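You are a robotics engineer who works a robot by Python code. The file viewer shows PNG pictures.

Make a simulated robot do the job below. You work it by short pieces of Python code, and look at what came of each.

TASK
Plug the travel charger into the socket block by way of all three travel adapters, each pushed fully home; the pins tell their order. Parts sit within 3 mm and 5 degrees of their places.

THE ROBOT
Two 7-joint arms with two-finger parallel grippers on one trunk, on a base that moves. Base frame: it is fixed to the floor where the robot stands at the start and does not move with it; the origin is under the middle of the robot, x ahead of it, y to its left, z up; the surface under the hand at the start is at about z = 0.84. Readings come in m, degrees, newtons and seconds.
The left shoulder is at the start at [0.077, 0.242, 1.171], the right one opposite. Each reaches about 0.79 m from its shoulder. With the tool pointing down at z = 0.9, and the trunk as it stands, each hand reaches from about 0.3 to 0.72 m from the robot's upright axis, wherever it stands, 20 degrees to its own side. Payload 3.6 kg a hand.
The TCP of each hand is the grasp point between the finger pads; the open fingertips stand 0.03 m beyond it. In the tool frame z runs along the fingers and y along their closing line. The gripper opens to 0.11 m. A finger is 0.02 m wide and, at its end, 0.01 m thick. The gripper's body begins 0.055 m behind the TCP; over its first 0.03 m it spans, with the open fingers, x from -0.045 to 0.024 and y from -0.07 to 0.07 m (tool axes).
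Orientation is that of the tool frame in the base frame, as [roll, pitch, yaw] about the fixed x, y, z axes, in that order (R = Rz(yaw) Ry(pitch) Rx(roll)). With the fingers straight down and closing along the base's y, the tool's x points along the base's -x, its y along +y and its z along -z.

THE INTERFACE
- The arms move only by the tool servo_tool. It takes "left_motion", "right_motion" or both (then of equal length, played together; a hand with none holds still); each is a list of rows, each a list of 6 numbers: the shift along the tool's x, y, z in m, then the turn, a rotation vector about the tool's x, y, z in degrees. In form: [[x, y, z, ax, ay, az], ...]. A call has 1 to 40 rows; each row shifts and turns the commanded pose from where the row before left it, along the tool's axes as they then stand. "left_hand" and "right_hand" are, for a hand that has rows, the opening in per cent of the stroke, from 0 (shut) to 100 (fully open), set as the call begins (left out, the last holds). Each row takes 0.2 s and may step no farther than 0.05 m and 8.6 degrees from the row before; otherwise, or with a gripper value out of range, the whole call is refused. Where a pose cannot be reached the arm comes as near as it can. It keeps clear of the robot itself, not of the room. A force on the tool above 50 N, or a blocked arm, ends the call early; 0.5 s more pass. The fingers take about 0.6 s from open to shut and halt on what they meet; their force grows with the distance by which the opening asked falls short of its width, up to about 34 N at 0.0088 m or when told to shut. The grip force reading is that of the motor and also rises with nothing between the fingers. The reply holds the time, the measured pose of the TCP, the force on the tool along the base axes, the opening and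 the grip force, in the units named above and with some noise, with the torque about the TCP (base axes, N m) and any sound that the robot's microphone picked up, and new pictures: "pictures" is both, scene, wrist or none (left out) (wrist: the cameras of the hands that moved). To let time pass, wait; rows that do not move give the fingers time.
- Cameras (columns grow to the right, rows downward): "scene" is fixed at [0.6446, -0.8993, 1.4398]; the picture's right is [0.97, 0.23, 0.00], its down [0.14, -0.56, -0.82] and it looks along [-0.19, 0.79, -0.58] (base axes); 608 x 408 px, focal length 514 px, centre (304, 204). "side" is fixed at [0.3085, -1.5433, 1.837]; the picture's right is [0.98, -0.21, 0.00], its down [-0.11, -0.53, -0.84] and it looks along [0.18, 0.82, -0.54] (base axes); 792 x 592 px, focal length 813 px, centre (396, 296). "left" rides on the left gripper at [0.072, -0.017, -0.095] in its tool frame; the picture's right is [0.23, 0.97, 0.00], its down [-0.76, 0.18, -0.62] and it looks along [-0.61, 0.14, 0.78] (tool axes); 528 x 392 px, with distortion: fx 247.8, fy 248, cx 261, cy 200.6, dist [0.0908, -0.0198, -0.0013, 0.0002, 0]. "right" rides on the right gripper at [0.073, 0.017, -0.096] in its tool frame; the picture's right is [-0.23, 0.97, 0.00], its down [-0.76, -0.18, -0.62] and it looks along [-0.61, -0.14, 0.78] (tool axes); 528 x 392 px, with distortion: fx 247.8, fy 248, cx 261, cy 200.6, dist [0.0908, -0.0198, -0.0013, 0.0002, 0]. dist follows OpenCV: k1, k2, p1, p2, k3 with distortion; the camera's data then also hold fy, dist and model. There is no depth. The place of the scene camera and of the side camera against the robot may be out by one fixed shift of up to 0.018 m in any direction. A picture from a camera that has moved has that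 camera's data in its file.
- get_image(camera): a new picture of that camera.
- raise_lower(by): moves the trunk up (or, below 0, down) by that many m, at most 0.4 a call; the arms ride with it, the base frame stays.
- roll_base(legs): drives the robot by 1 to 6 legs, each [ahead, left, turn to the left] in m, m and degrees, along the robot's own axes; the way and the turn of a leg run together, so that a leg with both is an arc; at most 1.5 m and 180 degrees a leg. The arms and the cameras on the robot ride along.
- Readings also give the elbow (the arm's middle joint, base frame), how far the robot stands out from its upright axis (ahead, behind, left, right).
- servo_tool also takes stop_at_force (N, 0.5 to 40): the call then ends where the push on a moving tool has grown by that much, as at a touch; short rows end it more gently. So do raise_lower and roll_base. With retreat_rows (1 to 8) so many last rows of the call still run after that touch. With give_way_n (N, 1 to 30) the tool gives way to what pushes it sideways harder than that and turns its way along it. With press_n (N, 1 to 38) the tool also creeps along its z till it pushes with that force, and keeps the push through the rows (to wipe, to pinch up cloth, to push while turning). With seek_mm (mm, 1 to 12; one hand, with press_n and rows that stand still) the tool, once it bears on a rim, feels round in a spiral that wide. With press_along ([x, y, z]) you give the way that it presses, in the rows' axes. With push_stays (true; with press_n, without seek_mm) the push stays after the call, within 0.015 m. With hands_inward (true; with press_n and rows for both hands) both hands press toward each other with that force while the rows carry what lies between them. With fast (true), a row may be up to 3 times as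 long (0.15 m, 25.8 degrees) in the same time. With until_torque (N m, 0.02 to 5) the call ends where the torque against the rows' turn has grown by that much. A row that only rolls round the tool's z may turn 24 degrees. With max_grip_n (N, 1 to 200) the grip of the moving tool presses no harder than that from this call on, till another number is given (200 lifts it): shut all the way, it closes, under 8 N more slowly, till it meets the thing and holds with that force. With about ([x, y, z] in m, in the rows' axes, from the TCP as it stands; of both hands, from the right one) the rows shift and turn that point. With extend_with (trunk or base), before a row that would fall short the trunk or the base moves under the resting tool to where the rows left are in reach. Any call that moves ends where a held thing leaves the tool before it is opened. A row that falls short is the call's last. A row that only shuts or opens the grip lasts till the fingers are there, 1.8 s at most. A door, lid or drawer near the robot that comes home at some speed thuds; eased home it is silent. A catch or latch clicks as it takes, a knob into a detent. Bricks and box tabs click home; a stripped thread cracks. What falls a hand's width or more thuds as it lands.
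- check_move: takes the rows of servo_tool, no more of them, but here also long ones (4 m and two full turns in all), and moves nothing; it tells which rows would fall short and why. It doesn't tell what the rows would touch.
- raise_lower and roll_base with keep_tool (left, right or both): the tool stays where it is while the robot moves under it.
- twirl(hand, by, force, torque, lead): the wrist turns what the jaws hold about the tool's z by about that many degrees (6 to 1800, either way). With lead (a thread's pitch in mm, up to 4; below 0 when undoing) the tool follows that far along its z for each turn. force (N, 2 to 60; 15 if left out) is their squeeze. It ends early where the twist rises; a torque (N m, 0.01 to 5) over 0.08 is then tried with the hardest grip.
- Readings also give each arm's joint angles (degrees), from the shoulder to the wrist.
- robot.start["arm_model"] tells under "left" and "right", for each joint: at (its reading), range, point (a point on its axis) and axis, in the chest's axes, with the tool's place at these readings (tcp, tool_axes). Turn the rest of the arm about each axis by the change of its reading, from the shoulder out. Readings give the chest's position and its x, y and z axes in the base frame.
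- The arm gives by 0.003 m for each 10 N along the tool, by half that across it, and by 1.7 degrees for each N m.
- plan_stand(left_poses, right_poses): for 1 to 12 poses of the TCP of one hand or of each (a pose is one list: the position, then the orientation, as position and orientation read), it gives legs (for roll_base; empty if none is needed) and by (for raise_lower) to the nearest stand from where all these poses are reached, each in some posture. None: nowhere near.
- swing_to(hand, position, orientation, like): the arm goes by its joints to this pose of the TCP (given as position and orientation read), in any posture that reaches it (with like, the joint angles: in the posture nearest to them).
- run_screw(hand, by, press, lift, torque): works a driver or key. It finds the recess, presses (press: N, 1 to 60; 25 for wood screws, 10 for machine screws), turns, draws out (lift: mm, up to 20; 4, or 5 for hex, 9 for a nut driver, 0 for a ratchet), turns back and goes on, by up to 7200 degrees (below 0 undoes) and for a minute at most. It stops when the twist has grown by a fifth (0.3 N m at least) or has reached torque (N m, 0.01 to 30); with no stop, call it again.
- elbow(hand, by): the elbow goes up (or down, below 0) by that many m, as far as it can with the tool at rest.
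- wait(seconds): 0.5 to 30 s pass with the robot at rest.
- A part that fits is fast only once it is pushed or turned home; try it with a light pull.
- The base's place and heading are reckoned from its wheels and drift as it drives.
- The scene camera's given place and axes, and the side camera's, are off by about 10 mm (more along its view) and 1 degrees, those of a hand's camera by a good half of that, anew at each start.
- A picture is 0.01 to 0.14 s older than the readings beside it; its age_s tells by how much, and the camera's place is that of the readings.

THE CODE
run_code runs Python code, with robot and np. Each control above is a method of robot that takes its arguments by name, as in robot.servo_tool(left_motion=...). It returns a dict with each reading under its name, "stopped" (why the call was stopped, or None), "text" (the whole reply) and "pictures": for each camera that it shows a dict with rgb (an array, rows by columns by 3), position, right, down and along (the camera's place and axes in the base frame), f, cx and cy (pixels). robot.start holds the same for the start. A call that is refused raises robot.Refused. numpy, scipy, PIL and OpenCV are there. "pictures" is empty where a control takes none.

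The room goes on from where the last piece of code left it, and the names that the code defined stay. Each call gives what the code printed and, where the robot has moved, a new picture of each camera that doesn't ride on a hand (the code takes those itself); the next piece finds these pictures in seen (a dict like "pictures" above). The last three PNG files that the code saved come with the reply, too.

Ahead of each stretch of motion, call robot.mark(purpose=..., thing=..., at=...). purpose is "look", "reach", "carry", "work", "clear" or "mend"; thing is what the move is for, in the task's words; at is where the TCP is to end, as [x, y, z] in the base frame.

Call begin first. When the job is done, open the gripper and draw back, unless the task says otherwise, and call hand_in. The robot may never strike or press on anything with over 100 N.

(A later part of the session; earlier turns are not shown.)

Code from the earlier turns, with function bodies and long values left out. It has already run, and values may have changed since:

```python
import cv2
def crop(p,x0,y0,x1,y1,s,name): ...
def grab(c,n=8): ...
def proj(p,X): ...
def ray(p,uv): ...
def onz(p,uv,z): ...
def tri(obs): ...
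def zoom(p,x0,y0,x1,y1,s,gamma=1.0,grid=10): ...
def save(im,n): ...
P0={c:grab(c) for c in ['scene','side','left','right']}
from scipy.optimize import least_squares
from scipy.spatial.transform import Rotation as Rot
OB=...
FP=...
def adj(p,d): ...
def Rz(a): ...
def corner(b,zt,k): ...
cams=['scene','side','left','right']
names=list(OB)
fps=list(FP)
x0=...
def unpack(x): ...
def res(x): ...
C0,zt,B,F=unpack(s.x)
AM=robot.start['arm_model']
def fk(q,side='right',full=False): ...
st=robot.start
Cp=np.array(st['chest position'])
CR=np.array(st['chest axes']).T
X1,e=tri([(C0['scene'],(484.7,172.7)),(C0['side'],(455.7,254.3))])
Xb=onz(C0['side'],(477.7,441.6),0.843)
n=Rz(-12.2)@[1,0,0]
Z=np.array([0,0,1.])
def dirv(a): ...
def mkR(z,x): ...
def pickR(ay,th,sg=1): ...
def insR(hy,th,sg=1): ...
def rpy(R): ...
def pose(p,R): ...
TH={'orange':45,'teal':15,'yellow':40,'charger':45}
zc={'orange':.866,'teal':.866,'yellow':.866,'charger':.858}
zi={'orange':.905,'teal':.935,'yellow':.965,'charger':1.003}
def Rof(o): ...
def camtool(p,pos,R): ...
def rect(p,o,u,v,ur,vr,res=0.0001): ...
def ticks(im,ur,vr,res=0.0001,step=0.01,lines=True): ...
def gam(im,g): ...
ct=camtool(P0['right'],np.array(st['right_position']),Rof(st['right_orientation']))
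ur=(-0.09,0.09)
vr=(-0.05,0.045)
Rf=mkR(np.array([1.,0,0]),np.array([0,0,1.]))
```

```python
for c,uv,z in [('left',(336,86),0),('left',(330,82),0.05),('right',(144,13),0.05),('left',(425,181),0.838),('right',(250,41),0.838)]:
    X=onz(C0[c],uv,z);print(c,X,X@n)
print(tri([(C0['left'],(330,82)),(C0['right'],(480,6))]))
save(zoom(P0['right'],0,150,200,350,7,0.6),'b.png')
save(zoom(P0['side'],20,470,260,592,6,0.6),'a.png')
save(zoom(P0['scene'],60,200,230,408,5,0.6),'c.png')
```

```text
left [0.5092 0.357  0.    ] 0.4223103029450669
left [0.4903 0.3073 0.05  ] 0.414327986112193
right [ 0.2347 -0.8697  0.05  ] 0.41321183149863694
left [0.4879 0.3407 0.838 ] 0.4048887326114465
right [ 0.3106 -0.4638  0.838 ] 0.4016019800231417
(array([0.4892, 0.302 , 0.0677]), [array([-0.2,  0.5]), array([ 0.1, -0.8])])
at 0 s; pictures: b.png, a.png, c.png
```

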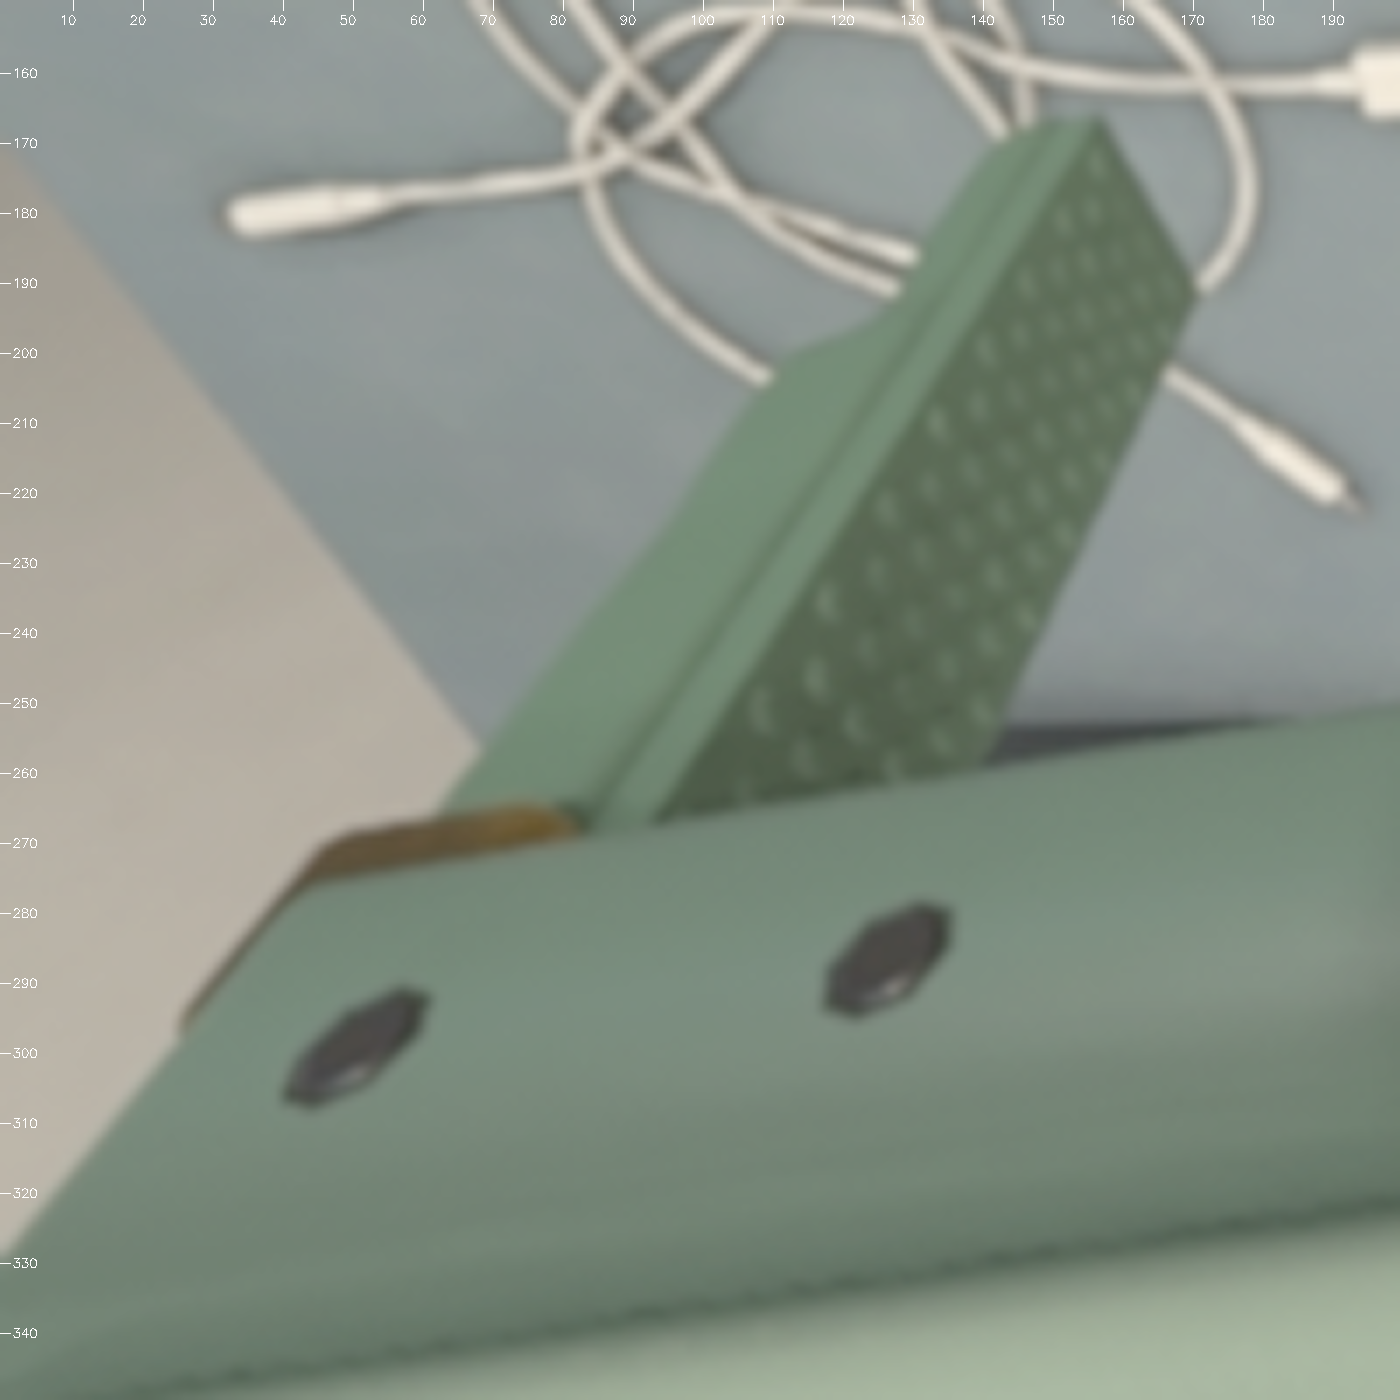

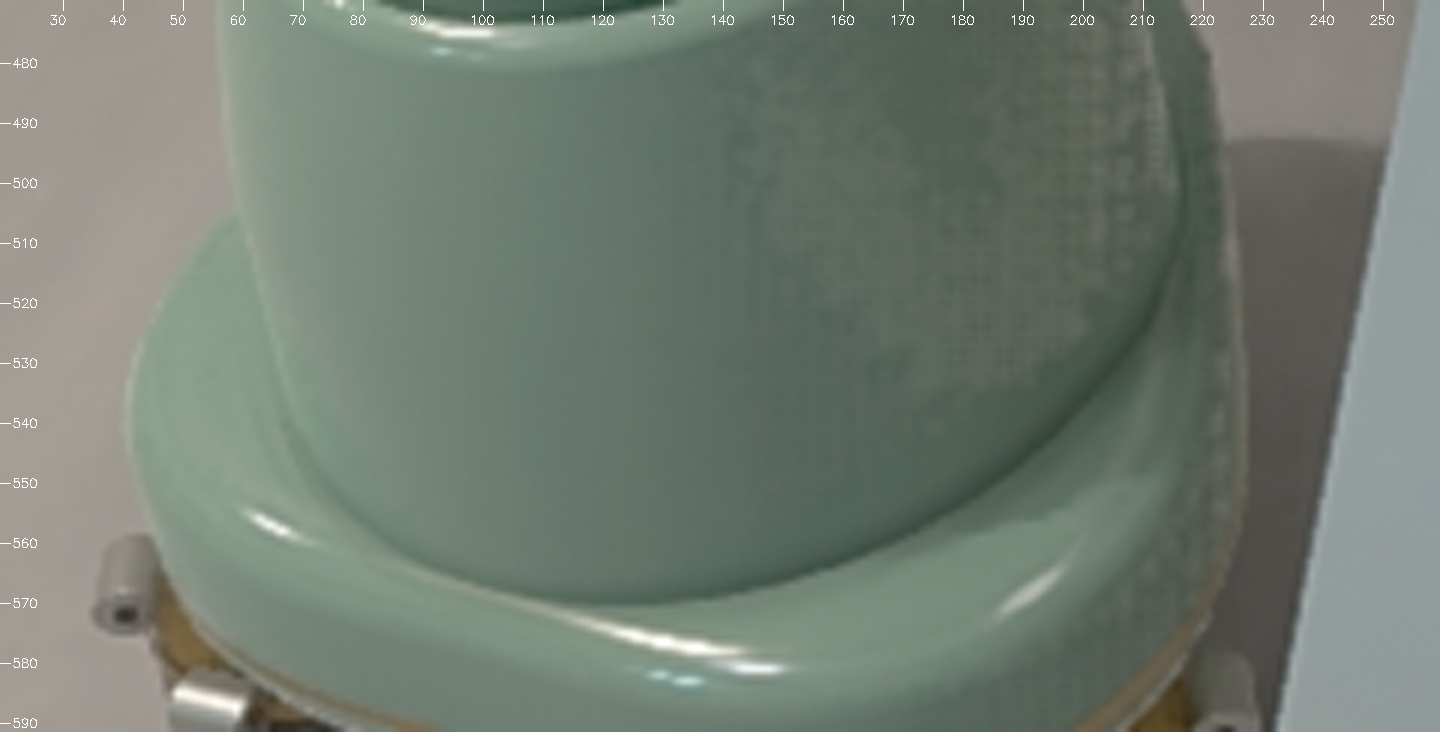

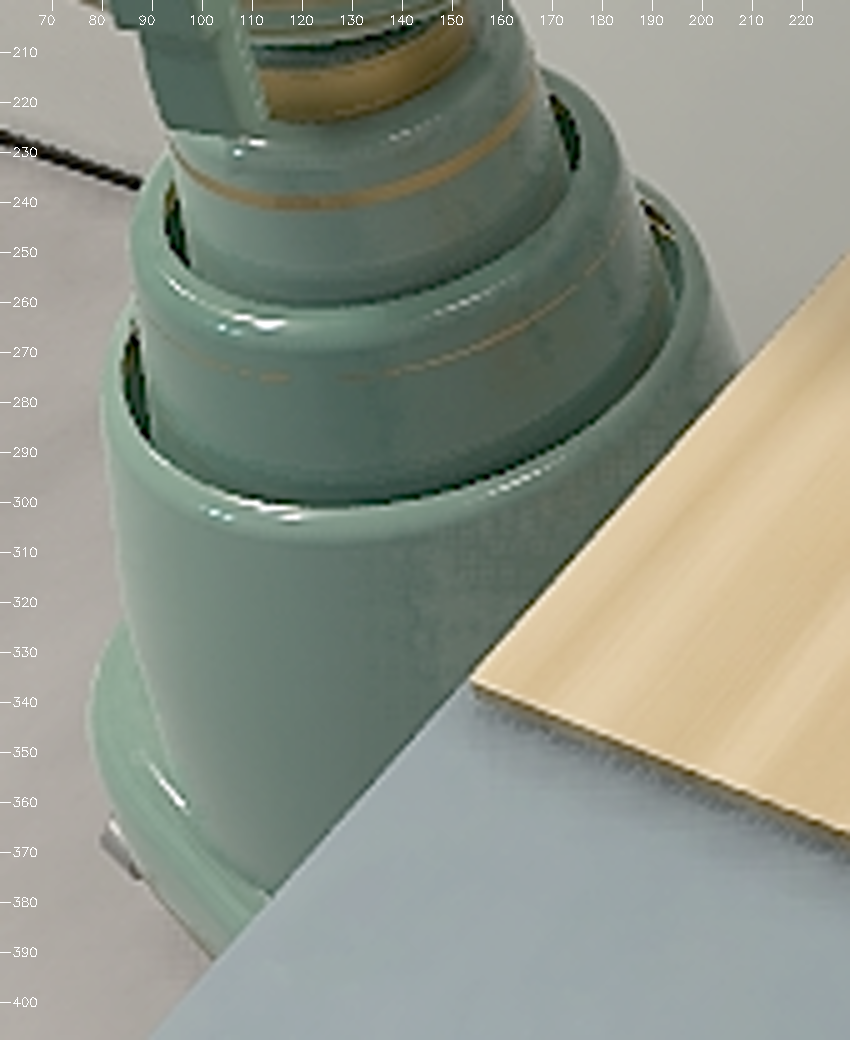

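```python
# nominal hand camera in tool frame: average over readings
def nomcam(side,n=12):
    L=[]
    for i in range(n):
        r=robot.get_image(camera=side); p=r['pictures'][side]
        L.append(np.r_[p['position'],p['right'],p['down'],p['along']])
    return np.array(L),r
L,r=nomcam('right'); print(L.std(0),r.keys())
def tcam(side):
    s=1 if side=='right' else -1
    p=P0[side]; q=camtool(p,np.array(st[side+'_position']),Rof(st[side+'_orientation'])); return q
for sd in ('left','right'): print(sd,{k:v for k,v in tcam(sd).items() if k in('position','right','down','along')})
FO={'right':dict(pts=[((1,1),(347,126.2)),((-1,1),(347,157.5)),((1,-1),(156.5,165.5)),((-1,-1),(171,191))],
  lines=[((1,1),(411.5,216.5)),((-1,1),(383,220.5)),((1,-1),(92.5,267)),((-1,-1),(139.5,259))],
  ys=[[(419,244.3),(322.8,256.7),(126,286.3),(50.3,298.7)]]),
 'left':dict(pts=[((1,-1),(167.5,135.5)),((-1,-1),(167.5,165)),((1,1),(347.5,173.7)),((-1,1),(334.5,196.5))],
  lines=[((1,-1),(105.5,226)),((-1,-1),(130,228.5)),((-1,1),(362,264.5))],
  ys=[[(100.5,251.8),(187,262.3),(361,287),(426,298)]])}
def fres(q,fo,hw,zt_,w):
    r=[]
    for (sx,sy),uv in fo['pts']: r+=list((proj(q,[sx*hw,sy*w/2,zt_])[0]-uv)/0.5)
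    for (sx,sy),uv in fo['lines']:
        A=np.array([sx*hw,sy*w/2,0])-q['position']; nn=np.cross(A,[0,0,1]); nn/=np.linalg.norm(nn); r.append(ray(q,uv)@nn*248/0.5)
    for row in fo['ys']:
        X=[]
        for uv in row:
            d=ray(q,uv); X.append(q['position']+d*(0.024-q['position'][0])/d[0])
        X=np.array(X); r+=list((X[:,2]-X[:,2].mean())/0.0002); r+=[(X[0,1]+X[3,1])/0.0004,(X[1,1]+X[2,1])/0.0004]
    return r
HC={}
for sd in ('right','left'):
    q0=tcam(sd)
    def f(x): return np.r_[fres(adj(q0,x[:6]),FO[sd],x[6],x[7],0.1102),x[:3]/0.005,x[3:6]/0.01,(x[6]-0.01)/0.0005,(x[7]-0.03)/0.001]
    s=least_squares(f,np.r_[np.zeros(6),0.01,0.03]); print(sd,s.x,np.round(s.fun,1),np.sqrt(np.diag(np.linalg.inv(s.jac.T@s.jac))),sep='\n'); HC[sd]=adj(q0,s.x[:6])
    print(HC[sd]['position'])
```

```text
[0. 0. 0. 0. 0. 0. 0. 0. 0. 0. 0. 0.] dict_keys(['stopped', 'text', 'taken', 'pictures'])
left {'position': array([ 0.0714, -0.0188, -0.0942]), 'right': array([0.2292, 0.9733, 0.0012]), 'down': array([-0.7627,  0.1804, -0.621 ]), 'along': array([-0.6047,  0.1413,  0.7838])}
right {'position': array([ 0.0721,  0.0152, -0.0945]), 'right': array([-0.2284,  0.9735, -0.0041]), 'down': array([-0.7618, -0.1814, -0.6219]), 'along': array([-0.6061, -0.1391,  0.7831])}
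right
[ 0.0001  0.0048 -0.0047 -0.0062 -0.0085 -0.0163  0.0096  0.0302]
[ 0.3 -0.1 -0.4  0.1 -0.1 -0.1  0.2  0.2 -0.3 -0.1 -0.5 -0.2 -0.1 -0.1  0.   0.1  0.6  0.1  0.   1.  -0.9 -0.6 -0.8 -1.6 -0.8  0.2]
[0.0004 0.0003 0.0011 0.0018 0.0037 0.0023 0.0001 0.001 ]
[ 0.0722  0.02   -0.0992]
left
[ 0.0086  0.0007 -0.0094 -0.006  -0.0025 -0.0005  0.0095  0.0304]
[-0.3  0.4  0.2 -1.  -0.2 -0.1  0.6  0.7  1.  -1.1  0.6  0.1  0.1  0.4 -0.6 -0.6  0.3  1.7  0.1 -1.9 -0.6 -0.2 -0.1 -1.   0.4]
[0.0005 0.0003 0.0012 0.0017 0.0045 0.0025 0.0001 0.001 ]
[ 0.08   -0.0181 -0.1036]
at 0 s; pictures: none, as the robot has not moved
```

```python
def handcam(p,pos,R,side='right'):
    q=dict(p); h=HC[side]; q['position']=np.array(pos)+R@h['position']
    for k in ['right','down','along']: q[k]=R@h[k]
    return q
P0raw=dict(P0)
for sd in ('left','right'): P0[sd]=handcam(P0raw[sd],st[sd+'_position'],Rof(st[sd+'_orientation']),sd)
def res(x):
    C,zt,B,F=unpack(x); r=[]
    for n_ in names:
        for c in OB[n_]:
            for k,uv in OB[n_][c].items(): r+=list((proj(C[c],corner(B[n_],zt,k))[0]-uv)/0.6)
    for f in fps:
        for c,uv in FP[f].items(): r+=list((proj(C[c],F[f])[0]-uv)/(0.3 if f[0]=='h' else 1))
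    for i,c in enumerate(cams):
        s=(0.012,0.012) if i<2 else (0.001,0.005)
        r+=list(x[6*i:6*i+3]/s[0])+list(x[6*i+3:6*i+6]/s[1])
    r.append((zt-0.842)/0.01)
    return np.array(r)
s=least_squares(res,x0); C0,zt,B,F=unpack(s.x)
print(np.sqrt(np.mean(s.fun**2)),zt); print(s.x[:24].reshape(4,6))
for n_ in names: print(n_,B[n_])
for f in fps: print(f,F[f], Rz(-B['block'][2])@(F[f]-np.r_[B['block'][:2],zt]))
RG=np.array(AM['right']['range'])
def jac(q):
    p,R,pts,axs=fk(q,full=True); return p,R,np.vstack([np.cross(axs,p-pts).T,axs.T]),pts
def ikstep(q,pt,Rt,it=25,nul=True):
    q=np.array(q,float)
    for i in range(it):
        p,R,J,pts=jac(q); e=np.r_[pt-p,0.3*Rot.from_matrix(Rt@R.T).as_rotvec()]; J=J.copy();J[3:]*=0.3
        Ji=J.T@np.linalg.inv(J@J.T+1e-4*np.eye(6)); dq=Ji@e
        if nul and i<6:
            m=(q-RG.mean(1))/((RG[:,1]-RG[:,0])/2); dq+=(np.eye(7)-Ji@J)@(-0.15*m**7)
        dq*=min(1,0.3/np.abs(dq).max()); q=np.clip(q+np.degrees(dq),RG[:,0]+2,RG[:,1]-2)
        if np.linalg.norm(e)<2e-4 and i>=6: break
    p,R,J,pts=jac(q); return q,np.linalg.norm(np.r_[pt-p,0.3*Rot.from_matrix(Rt@R.T).as_rotvec()]),pts
def slerp(R0,R1,t): return R0@Rot.from_rotvec(t*Rot.from_matrix(R0.T@R1).as_rotvec()).as_matrix()
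def allik(pc,Rc,N=25,seed=0):
    rg=np.random.default_rng(seed); S=[]
    for k in range(N):
        q,e,pts=ikstep(rg.uniform(RG[:,0],RG[:,1]),pc,Rc,60)
        if e<1e-3: S.append((q,pts))
    return S
def stand(nn,tt,hd,by):
    o=nn*n+tt*np.cross(Z,n); Rb=Rz(hd); return o+Rb@(Cp+[-0.15*by*0,0,by]),Rb@CR
cp,cr=stand(0.07,-0.08,15,0)
for nme in TH:
  for sg in (1,-1):
    for kind in 'pi':
        if kind=='p': R=pickR(B[nme][2],TH[nme],sg); p=np.r_[B[nme][:2],zc[nme]]-0.021*R[:,2]
        else: R=insR(-102.3,TH[nme],sg); p=np.r_[.511,-.212,zi[nme]]-0.021*R[:,2]
        S=allik(cr.T@(p-cp),cr.T@R,12)
        S=[(q,(cp+cr@pts[3])) for q,pts in S if q[2]>-30 and q[5]>0]
        print(nme,sg,kind,[(np.round(q).astype(int).tolist(),np.round(e,2).tolist()) for q,e in S[:2]])
```

```text
0.4979320508275915 0.8527487477828601
[[ 0.0022 -0.0002 -0.0073  0.001   0.0039 -0.0143]
 [-0.0005  0.0004 -0.0053 -0.0006 -0.0086 -0.0061]
 [ 0.0001  0.0002 -0.0002 -0.0009  0.      0.0047]
 [-0.0001 -0.0002  0.0002 -0.0005  0.0028 -0.0005]]
block [  0.508   -0.2035 -12.0178   0.0971   0.0969   0.0423]
yellow [  0.5719  -0.4175 135.8187   0.0311   0.0417   0.0405]
orange [  0.6729  -0.2639 -44.9194   0.0314   0.0419   0.0417]
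teal [  0.7197  -0.1967 119.4025   0.0314   0.0413   0.0408]
charger [ 0.6447 -0.4591 29.1771  0.0456  0.0411  0.025 ]
hL [ 0.4983 -0.1951  0.8981] [-0.0112  0.0062  0.0453]
hN [ 0.5201 -0.1998  0.8981] [0.0111 0.0061 0.0453]
hE [ 0.5048 -0.2192  0.898 ] [ 0.0001 -0.016   0.0452]
b1 [ 0.3224 -0.4602  0.8471] [-0.1281 -0.2898 -0.0057]
b2 [0.4425 0.1069 0.8483] [-0.1287  0.2899 -0.0045]
orange 1 p []
orange 1 i [([-59, 100, 41, 128, -87, 27, 141], [0.34, -0.58, 1.18]), ([11, 19, 16, 128, -162, 130, 90], [0.25, -0.4, 0.88])]
orange -1 p []
orange -1 i [([11, 19, 16, 128, -162, 130, -90], [0.25, -0.4, 0.88]), ([8, 31, 11, 128, -145, 112, -75], [0.25, -0.46, 0.91])]
teal 1 p [([108, -5, 145, 49, 30, 83, -159], [0.49, -0.22, 1.2]), ([65, 7, 7, 49, 136, 143, -166], [0.46, -0.27, 1.02])]
teal 1 i [([-61, 96, 30, 120, 14, 32, 30], [0.32, -0.59, 1.17]), ([15, -4, 40, 120, -162, 147, 59], [0.24, -0.29, 0.86])]
teal -1 p []
teal -1 i [([-44, 122, -4, 120, 49, 54, 170], [0.4, -0.53, 1.25]), ([12, 0, 37, 120, -150, 136, -111], [0.23, -0.31, 0.86])]
yellow 1 p [([-62, 139, -4, 63, -23, 95, 170], [0.46, -0.45, 1.22])]
yellow 1 i [([-52, 93, 45, 131, -81, 36, 134], [0.31, -0.6, 1.17]), ([17, 19, 21, 131, -162, 141, 89], [0.28, -0.39, 0.89])]
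yellow -1 p [([89, 8, 104, 63, 24, 149, -74], [0.5, -0.3, 1.11])]
yellow -1 i [([17, 20, 20, 131, -159, 138, -88], [0.28, -0.4, 0.89]), ([9, 44, 11, 131, -126, 99, -61], [0.27, -0.51, 0.95])]
charger 1 p [([13, 24, 40, 100, -162, 103, -74], [0.26, -0.43, 0.9]), ([13, 24, 40, 100, -162, 103, -74], [0.26, -0.43, 0.9])]
charger 1 i [([-46, 94, 50, 132, -87, 49, 141], [0.31, -0.59, 1.18]), ([25, 26, 16, 132, -162, 146, 97], [0.33, -0.42, 0.91])]
charger -1 p [([-54, 85, 34, 100, -90, 20, 159], [0.27, -0.61, 1.15]), ([13, 24, 40, 100, -162, 103, 106], [0.27, -0.43, 0.9])]
charger -1 i [([24, 29, 15, 132, -157, 141, -78], [0.32, -0.43, 0.92]), ([18, 70, -4, 132, -107, 77, -42], [0.31, -0.58, 1.07])]
at 0 s; pictures: none, as the robot has not moved
```

```python
m=AM['right']; AX=np.array(m['axis']);AX/=np.linalg.norm(AX,axis=1)[:,None]; PT=np.array(m['point']); Q0=np.array(m['at']); S0=PT[1]; W0=PT[5]; RT0=np.array(m['tool_axes']).T; TC0=np.array(m['tcp'])
def rod(a,t):
    K=np.array([[0,-a[2],a[1]],[a[2],0,-a[0]],[-a[1],a[0],0]]); return np.eye(3)+np.sin(t)*K+(1-np.cos(t))*K@K
def cr3(a,b): return np.array([a[1]*b[2]-a[2]*b[1],a[2]*b[0]-a[0]*b[2],a[0]*b[1]-a[1]*b[0]])
def ang(a,u,v):
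    u=u-a*(a@u);v=v-a*(a@v); return np.arctan2(a@cr3(u,v),u@v)
def solcs(A,B_,C):
    r=np.hypot(A,B_)
    if abs(C)>r: return []
    p=np.arctan2(B_,A);d=np.arccos(C/r); return [p+d,p-d]
def dec3(R,a1,a2,a3):
    out=[];k=(a1@a2)*(a2@a3)
    for t2 in solcs(a1@a3-k,a1@cr3(a2,a3),a1@R@a3-k):
        R2=rod(a2,t2); t1=ang(a1,R2@a3,R@a3); R3=(rod(a1,t1)@R2).T@R; out.append(np.array([t1,t2,ang(a3,a2,R3@a2)]))
    return out
def wrapq(q,idx):
    c=RG[idx].mean(1); return (q-c+180)%360-180+c
def ikall(p,R,step=8,marg=4):
    W=p+R@RT0.T@(W0-TC0); d=np.linalg.norm(W-S0); a=AX[3]; u=W0-PT[3]; v=S0-PT[3]; k=(a@u)*(a@v); out=[]
    for t4 in solcs(u@v-k,v@cr3(a,u),(u@u+v@v-d*d)/2):
        q4=wrapq(np.array([Q0[3]+np.degrees(t4)]),[3])[0]
        if not 14<q4<RG[3,1]-marg: continue
        R4=rod(a,t4); w0=(PT[3]+R4@u-S0)/d; w=(W-S0)/d; c=cr3(w0,w); R0=rod(c/np.linalg.norm(c),np.arccos(np.clip(w0@w,-1,1)))
        for ps in np.radians(np.arange(0,360,step)):
            Rs=rod(w,ps)@R0; E=S0+Rs@(PT[3]-S0)
            sh=[wrapq(Q0[:3]+np.degrees(t),[0,1,2]) for t in dec3(Rs,*AX[:3])]; sh=[q for q in sh if (q>RG[:3,0]+marg).all() and (q<RG[:3,1]-marg).all()]
            if not sh: continue
            wr=[wrapq(Q0[4:]+np.degrees(t),[4,5,6]) for t in dec3((Rs@R4).T@R@RT0.T,*AX[4:])]; wr=[q for q in wr if (q>RG[4:,0]+marg).all() and (q<RG[4:,1]-marg).all()]
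            for s_ in sh:
                for w_ in wr: out.append((np.r_[s_,q4,w_],E))
    return out
zc={'orange':.869,'teal':.869,'yellow':.869,'charger':.861}
zi={'orange':.911,'teal':.941,'yellow':.971,'charger':1.009}
def cands(cp,cr,nme,th,sg,kind,hy=-102):
    if kind=='p': R=pickR(B[nme][2],th,sg); p=np.r_[B[nme][:2],zc[nme]]-0.021*R[:,2]
    else: R=insR(hy,th,sg); p=np.r_[.507,-.208,zi[nme]]-0.021*R[:,2]
    S=ikall(cr.T@(p-cp),cr.T@R,marg=8); out=[]
    for q,E in S:
        e=cp+cr@E
        if e@n>0.30 and e[2]<0.95: continue
        if E[1]>-0.17: continue
        out.append((q,e))
    return out
Wq=np.array([1.5,1.5,1,1.5,.7,.7,.5])
def dist(a,b): return np.sqrt((((a[:,None]-b[None])*Wq)**2).sum(-1))
def plan(nn,tt,hd,by,TH,verbose=False):
    cp,cr=stand(nn,tt,hd,by); prev=np.array([Q0]);cost=np.zeros(1);paths=[[]]
    for nme in TH:
        NQ=[];NC=[];NP=[]
        for sg in (1,-1):
            if nme=='orange' and sg==-1 and TH[nme]>28: continue
            A=cands(cp,cr,nme,TH[nme],sg,'p');Bc=cands(cp,cr,nme,TH[nme],sg,'i')
            if verbose: print(nme,sg,len(A),len(Bc))
            if not A or not Bc: continue
            qa=np.array([a[0] for a in A]);qb=np.array([a[0] for a in Bc])
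            D=cost[:,None]+dist(prev,qa);ia=D.argmin(0);ca=D.min(0)
            D=ca[:,None]+dist(qa,qb);ib=D.argmin(0);cb=D.min(0)
            for j in range(len(qb)): NQ.append(qb[j]);NC.append(cb[j]);NP.append(paths[ia[ib[j]]]+[(nme,sg,'p',A[ib[j]]),(nme,sg,'i',Bc[j])])
        if not NQ: return 1e9,nme
        prev=np.array(NQ);cost=np.array(NC);paths=NP
    j=cost.argmin(); return cost[j],paths[j]
TH={'orange':35,'teal':10,'yellow':30,'charger':40}
RS=[]
for tt in (0.05,0,-0.06,-0.12):
    for hd in (0,10,20,30):
        c,pa=plan(0.07,tt,hd,0,TH); RS.append((c,tt,hd,pa)); print(tt,hd,round(c),pa if c>1e8 else [x[1] for x in pa[::2]])
RS.sort(key=lambda x:x[0])
for c,tt,hd,pa in RS[:3]:
    print(c,tt,hd)
    for x in pa: print(x[:3],np.round(x[3][0]),np.round(x[3][1],2))
```

```text
0.05 0 1134 [1, -1, -1, 1]
0.05 10 1138 [1, -1, 1, -1]
0.05 20 1010 [1, -1, 1, -1]
0.05 30 827 [1, -1, 1, -1]
0 0 1151 [1, -1, -1, 1]
0 10 1116 [1, -1, 1, -1]
0 20 1005 [1, -1, 1, -1]
0 30 835 [1, -1, 1, -1]
-0.06 0 1000000000 teal
-0.06 10 1119 [1, -1, -1, 1]
-0.06 20 1060 [1, -1, -1, 1]
-0.06 30 1000000000 charger
-0.12 0 1000000000 teal
-0.12 10 1096 [1, -1, -1, 1]
-0.12 20 1000000000 charger
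-0.12 30 1000000000 yellow
826.6420738233838 0.05 30
('orange', 1, 'p') [106. -13. 123. 120. 125.  40. -69.] [0.51 0.06 1.19]
('orange', 1, 'i') [126.  40. 121. 121.  40. 109. -51.] [ 0.55 -0.22  1.26]
('teal', -1, 'p') [123.  18. 138.  83.  34.  63.  -1.] [ 0.56 -0.1   1.27]
('teal', -1, 'i') [121.  52. 129. 110.  12. 141. 109.] [ 0.54 -0.27  1.22]
('yellow', 1, 'p') [117.  51. 125.  66.  11.  96. 130.] [ 0.55 -0.27  1.21]
('yellow', 1, 'i') [153.  42. 110. 123.  31.  99. -36.] [ 0.5  -0.27  1.34]
('charger', -1, 'p') [145.  64. 114.  82.  63.  72.  17.] [ 0.49 -0.34  1.25]
('charger', -1, 'i') [147.  26. 104. 129.  31. 105. 143.] [ 0.51 -0.18  1.37]
835.090487688769 0 30
('orange', 1, 'p') [116. -13. 135. 119. 135.  24. -73.] [0.49 0.01 1.24]
('orange', 1, 'i') [124.  32. 127. 127.  48. 109. -50.] [ 0.55 -0.23  1.26]
('teal', -1, 'p') [118.   9. 135.  81.  42.  70.  -1.] [ 0.55 -0.1   1.25]
('teal', -1, 'i') [119.  44. 133. 117.  21. 138. 110.] [ 0.55 -0.29  1.22]
('yellow', 1, 'p') [114.  41. 123.  75.  20.  96. 127.] [ 0.55 -0.27  1.21]
('yellow', 1, 'i') [149.  36. 118. 130.  39.  96. -36.] [ 0.5  -0.28  1.34]
('charger', -1, 'p') [134.  55. 120.  92.  73.  75.  11.] [ 0.51 -0.35  1.25]
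('charger', -1, 'i') [145.  18. 111. 135.  38. 105. 144.] [ 0.5  -0.19  1.37]
1005.2896761413303 0 20
('orange', 1, 'p') [ 28.  43. -18. 111. 138. 140.  27.] [ 0.39 -0.37  0.96]
('orange', 1, 'i') [111.   6. 128. 125.  46. 135. -59.] [ 0.53 -0.16  1.22]
('teal', -1, 'p') [110.  -5. 130.  71.  45.  80.   1.] [ 0.51 -0.11  1.21]
('teal', -1, 'i') [111.  23. 138. 116.  17. 156.  99.] [ 0.53 -0.25  1.21]
('yellow', 1, 'p') [106.  24. 122.  72.  25. 106. 125.] [ 0.53 -0.26  1.19]
('yellow', 1, 'i') [140.  22. 133. 128.  46.  99. -34.] [ 0.48 -0.27  1.34]
('charger', -1, 'p') [120.  37. 130.  92.  80.  80.  13.] [ 0.51 -0.33  1.24]
('charger', -1, 'i') [139.   4. 122. 133.  43. 110. 147.] [ 0.47 -0.17  1.36]
at 0 s; pictures: none, as the robot has not moved
```

```python
tv=np.cross(Z,n)
for c,uv,z in [('left',(336,86),0),('left',(370,33),0),('scene',(141,237),0),('scene',(0,207),0),('side',(0,454),0),('side',(235,456),0),('side',(40,570),0.13),('side',(224,590),0.13),('scene',(83,369),0.13)]:
    X=onz(C0[c],uv,z);print(c,X,round(X@n,3),round(X@tv,3),round(np.hypot(*X[:2]),3))
d=ray(C0['side'],(163,163)); X=C0['side']['position']+d*(0.42-C0['side']['position']@tv)/(d@tv); print('handle',X,X@n)
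RS=[]
for nn in (0,0.035):
  for tt in (-0.05,-0.1):
    for hd in (25,35,45):
        c,pa=plan(nn,tt,hd,0,TH); RS.append((c,nn,tt,hd,pa)); print(nn,tt,hd,round(c),pa if c>1e8 else [x[1] for x in pa[::2]])
RS.sort(key=lambda x:x[0])
for c,nn,tt,hd,pa in RS[:3]:
    print(c,nn,tt,hd)
    for x in pa: print(x[:3],np.round(x[3][0]),np.round(x[3][1],2))
```

```text
left [0.5027 0.3724 0.    ] 0.413 0.47 0.626
left [0.2853 0.4225 0.    ] 0.19 0.473 0.51
scene [-0.4607  0.6845  0.    ] -0.595 0.572 0.825
scene [-1.2363  0.7493  0.    ] -1.367 0.471 1.446
side [-0.4991  0.5907  0.    ] -0.613 0.472 0.773
side [ 0.2314  0.4278 -0.    ] 0.136 0.467 0.486
side [-0.2662 -0.0246  0.13  ] -0.255 -0.08 0.267
side [ 0.1859 -0.1822  0.13  ] 0.22 -0.139 0.26
scene [-0.2294 -0.0841  0.13  ] -0.206 -0.131 0.244
handle [0.1543 0.3963 1.0238] 0.06705411213952238
0 -0.05 25 1034 [1, -1, -1, 1]
0 -0.05 35 841 [1, -1, 1, -1]
0 -0.05 45 836 [1, -1, 1, -1]
0 -0.1 25 1173 [1, 1, 1, -1]
0 -0.1 35 843 [1, -1, 1, -1]
0 -0.1 45 821 [1, -1, 1, -1]
0.035 -0.05 25 1087 [1, -1, -1, 1]
0.035 -0.05 35 821 [1, -1, 1, -1]
0.035 -0.05 45 813 [1, -1, 1, -1]
0.035 -0.1 25 1083 [1, -1, -1, 1]
0.035 -0.1 35 826 [1, -1, 1, -1]
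0.035 -0.1 45 1000000000 charger
812.586310679171 0.035 -0.05 45
('orange', 1, 'p') [ 87. -11. 105. 117. 109.  56. -41.] [0.44 0.06 1.1 ]
('orange', 1, 'i') [122.  43. 118. 124.  43. 121. -56.] [ 0.55 -0.19  1.24]
('teal', -1, 'p') [124.  29. 134.  79.  33.  65.   5.] [ 0.54 -0.12  1.26]
('teal', -1, 'i') [136.  62. 118. 114.  23. 130. 119.] [ 0.53 -0.3   1.24]
('yellow', 1, 'p') [134.  62. 117.  70.   7.  91. 139.] [ 0.53 -0.3   1.23]
('yellow', 1, 'i') [161.  46. 100. 127.  38.  97. -34.] [ 0.49 -0.28  1.34]
('charger', -1, 'p') [153.  67.  98.  88.  72.  75.  14.] [ 0.5  -0.34  1.25]
('charger', -1, 'i') [153.  30.  97. 132.  37. 103. 147.] [ 0.49 -0.19  1.37]
820.8614568290332 0.035 -0.05 35
('orange', 1, 'p') [109. -14. 126. 112. 110.  26. -41.] [0.45 0.01 1.21]
('orange', 1, 'i') [124.  30. 127. 125.  52. 112. -46.] [ 0.52 -0.21  1.26]
('teal', -1, 'p') [115.  14. 133.  71.  39.  74.   5.] [ 0.52 -0.12  1.23]
('teal', -1, 'i') [119.  43. 134. 116.  25. 142. 111.] [ 0.53 -0.27  1.22]
('yellow', 1, 'p') [113.  43. 123.  71.  20. 100. 131.] [ 0.53 -0.28  1.21]
('yellow', 1, 'i') [147.  35. 120. 128.  45.  98. -33.] [ 0.48 -0.27  1.34]
('charger', -1, 'p') [134.  55. 120.  91.  77.  73.  15.] [ 0.49 -0.35  1.25]
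('charger', -1, 'i') [143.  17. 112. 133.  43. 107. 149.] [ 0.47 -0.18  1.37]
821.2870017433214 0 -0.1 45
('orange', 1, 'p') [ 91. -11. 106. 106.  98.  48. -25.] [0.4  0.03 1.12]
('orange', 1, 'i') [118.  33. 123. 122.  51. 124. -48.] [ 0.51 -0.18  1.24]
('teal', -1, 'p') [113.  26. 131.  63.  36.  77.   9.] [ 0.5  -0.13  1.22]
('teal', -1, 'i') [120.  49. 130. 113.  25. 146. 112.] [ 0.51 -0.26  1.22]
('yellow', 1, 'p') [113.  53. 121.  65.  20. 104. 133.] [ 0.51 -0.28  1.2 ]
('yellow', 1, 'i') [151.  40. 113. 125.  46.  99. -30.] [ 0.46 -0.27  1.34]
('charger', -1, 'p') [141.  62. 112.  88.  78.  72.  19.] [ 0.48 -0.35  1.25]
('charger', -1, 'i') [146.  23. 107. 129.  45. 106. 153.] [ 0.45 -0.18  1.37]
at 0 s; pictures: none, as the robot has not moved
```

```python
dw=0.035*n-0.06*tv-np.array([-0.0026,0.0034,0])*0; leg=Rz(-17.5)@dw/0.985
endp=Rz(35)@np.array(st['right_position'])+dw
print(leg,endp)
robot.mark(purpose='reach',thing='orange travel adapter',at=[float(v) for v in endp])
r=robot.roll_base(legs=[[float(leg[0]),float(leg[1]),35.0]])
print(r['text'])
LAST=r
V=[]
def look(r,nv=4,tag=''):
    p=grab('right',nv); pos=np.array(r['right_position']);R=Rof(r['right_orientation'])
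    q=handcam(p,pos,R); q['tp']=pos;q['tR']=R;q['tag']=tag;q['raw']={k:p[k] for k in('position','right','down','along')}; V.append(q); return q
v=look(r,6,'after roll')
print(camtool(v['raw'],v['tp'],v['tR']))
save(zoom(v,0,0,528,300,3,0.8,50),'a.png')
```

```text
[ 0.0007 -0.0705  0.    ] [ 0.5612 -0.2473  1.134 ]
clock: 2.2
left_position: [0.3262, 0.1076, 1.189]
left_orientation: [-180.0, -0.1, -143.2]
left_ft_force: [-0.2, 0.5, 0.6]
left_torque: [0.03, -0.01, -0.01]
left_width: 0.1104
left_grasp_force: 0.1
left_joint angles: [139.7, 5.8, -92.8, 96.3, 163.9, -106.1, 122.3]
left_elbow: [0.1291, 0.3203, 1.3723]
right_position: [0.567, -0.2331, 1.1331]
right_orientation: [-180.0, -0.1, -143.3]
right_ft_force: [0.4, -0.3, -0.7]
right_torque: [0.02, -0.03, -0.03]
right_width: 0.1101
right_grasp_force: 0.1
right_joint angles: [106.3, -13.9, 66.7, 115.1, 17.9, 140.5, 20.0]
right_elbow: [0.4424, 0.0081, 1.2212]
trunk travel left (down, up): [-0.287, 0.476]
robot x, y, heading: [0.0192, -0.0673, 36.8]
stands out: [0.448, 0.31, 0.307, 0.53]
chest position: [0.069, -0.0308, 1.1739]
chest axes: [[0.7907, 0.5909, -0.1601], [-0.5985, 0.8011, 0.0004], [0.1285, 0.0954, 0.9871]]
{'position': array([ 0.072 ,  0.0172, -0.0953]), 'right': array([-0.226 ,  0.9742, -0.0001]), 'down': array([-0.7614, -0.1767, -0.6236]), 'along': array([-0.6074, -0.1409,  0.7817])}
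at 2 s; pictures: scene, side, a.png
```

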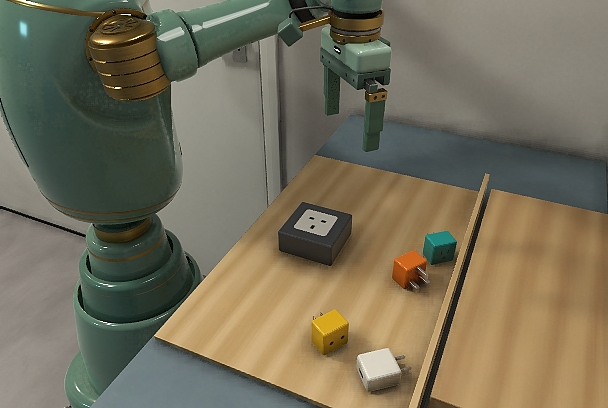

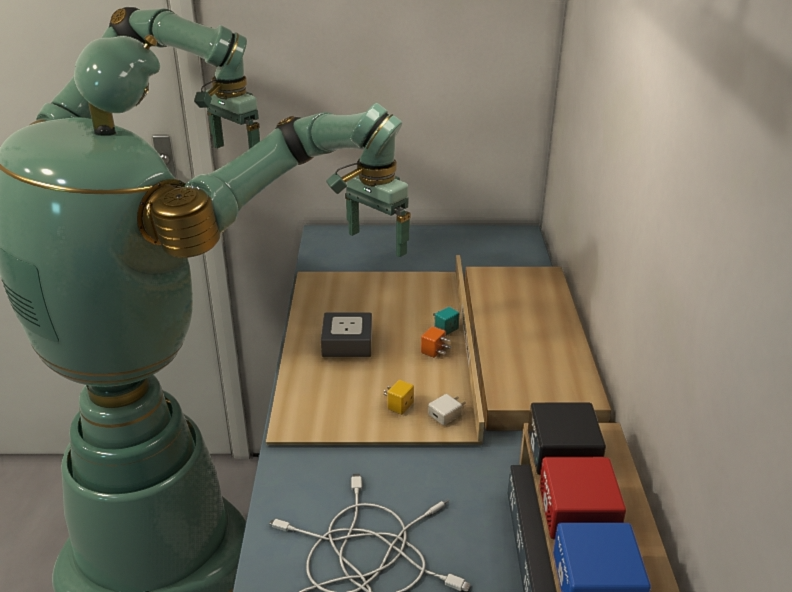

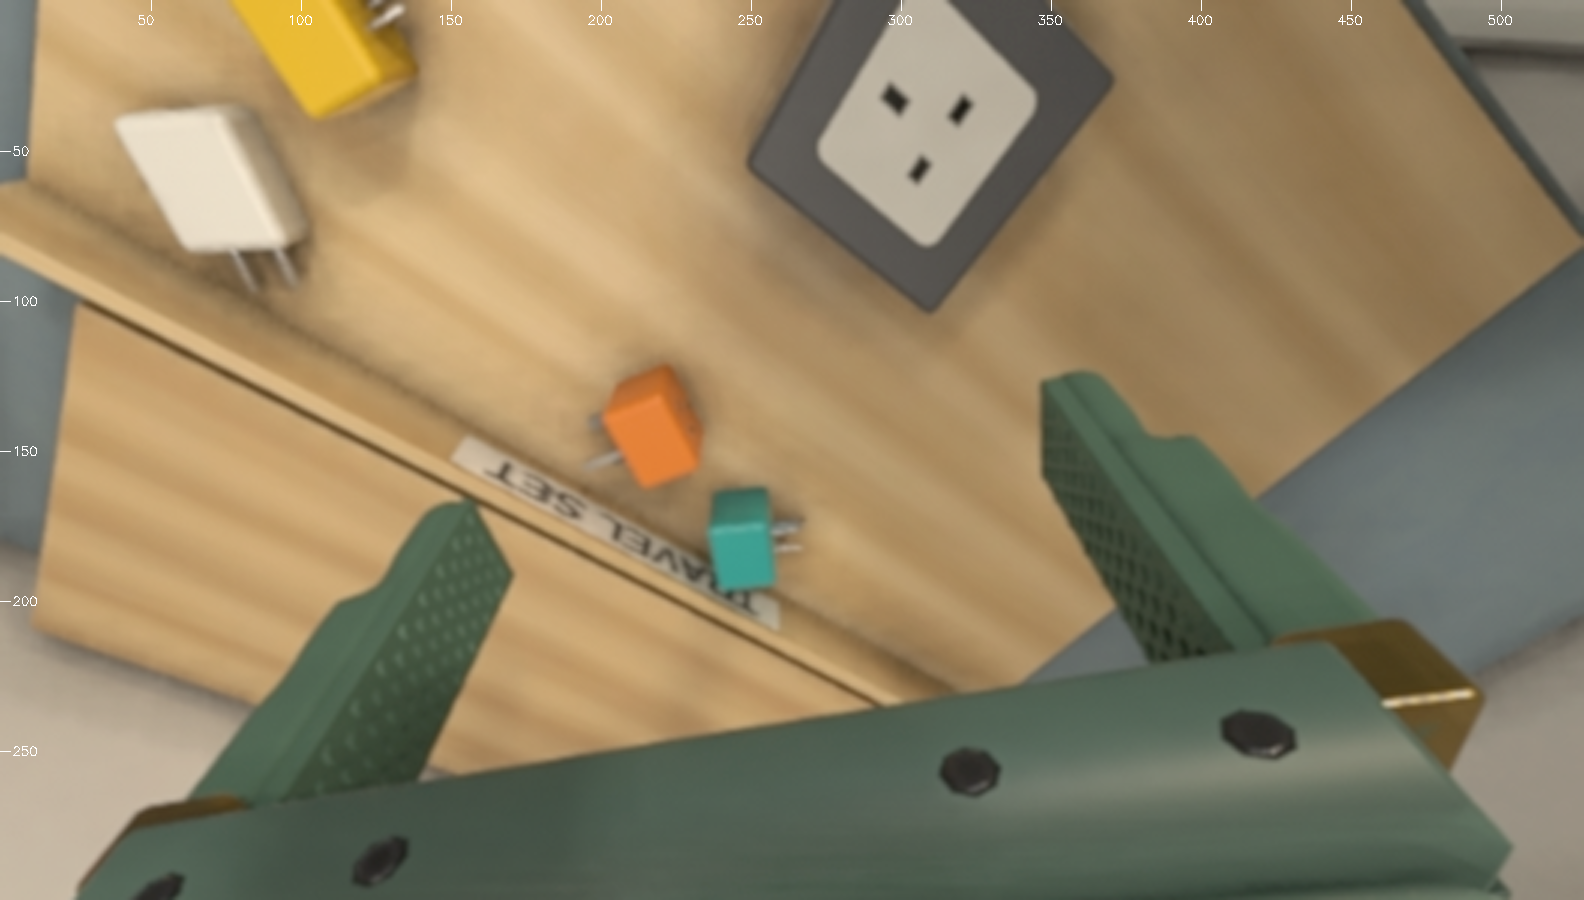

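```python
def boxpts(c,R,dims):
    return {(i,j,k):np.array(c)+R@(np.array([i,j,k])*np.array(dims)/2) for i in(-1,1) for j in(-1,1) for k in(-1,1)}
def drawbox(im,p,c,R,dims,x0,y0,s,col=(0,255,0)):
    P_=boxpts(c,R,dims); cam=R.T@(p['position']-np.array(c))
    for a in P_:
        for ax in range(3):
            if a[ax]==-1:
                b=list(a);b[ax]=1;b=tuple(b)
                if not any(a[o]*cam[o]>dims[o]/2 for o in range(3) if o!=ax): continue
                uv=proj(p,np.linspace(P_[a],P_[b],6)); uv=((uv-[x0,y0]+.5)*s)
                cv2.polylines(im,[np.round(uv*8).astype(np.int32)],False,col,1,cv2.LINE_AA,3)
def drawpts(im,p,X,x0,y0,s,col=(255,0,255)):
    for uv in (proj(p,X)-[x0,y0]+.5)*s: cv2.drawMarker(im,(int(round(uv[0])),int(round(uv[1]))),col,cv2.MARKER_CROSS,10,1)
def lying(nm): b=B[nm]; return np.array([b[0],b[1],zt+b[5]/2]),Rz(b[2]),b[3:6]
def ov(p,x0,y0,x1,y1,s,boxes,pts=None,g=0.8,grid=10):
    im=zoom(p,x0,y0,x1,y1,s,g,grid)
    for bx in boxes: drawbox(im,p,*bx,x0,y0,s)
    if pts is not None: drawpts(im,p,pts,x0,y0,s)
    return im
def blob(p,uv,rad=6,dark=True):
    g=p['avg'].mean(2); x,y=int(round(uv[0])),int(round(uv[1])); w=g[y-rad:y+rad+1,x-rad:x+rad+1]
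    bg=np.median(np.r_[w[0],w[-1],w[:,0],w[:,-1]]); d=(bg-w) if dark else (w-bg); d=np.clip(d-0.25*d.max(),0,None)
    Y,X=np.mgrid[y-rad:y+rad+1,x-rad:x+rad+1]; return np.array([(d*X).sum(),(d*Y).sum()])/d.sum()
H1={'hE':blob(v,(298,33),8),'hL':blob(v,(320,36),8),'hN':blob(v,(306,56),8)}
for k in H1: print(k,H1[k],onz(v,H1[k],F[k][2]),onz(v,H1[k],F[k][2])-F[k])
print(v['raw'])
save(ov(v,185,105,285,210,9,[lying('orange'),lying('teal')]),'a.png')
save(ov(v,20,0,390,115,5,[lying(k) for k in names],[F[k] for k in H1]),'b.png')
```

```text
hE [297.8879  32.6779] [ 0.5092 -0.2061  0.898 ] [0.0045 0.0131 0.    ]
hL [319.706   36.3067] [ 0.5024 -0.1824  0.8981] [0.004  0.0127 0.    ]
hN [306.0678  56.1394] [ 0.5241 -0.1865  0.8981] [0.004  0.0134 0.    ]
{'position': array([ 0.4991, -0.2622,  1.2285]), 'right': array([-0.401 ,  0.9161, -0.0003]), 'down': array([0.717 , 0.314 , 0.6223]), 'along': array([ 0.5701,  0.2492, -0.7828])}
at 2 s; pictures: a.png, b.png
```

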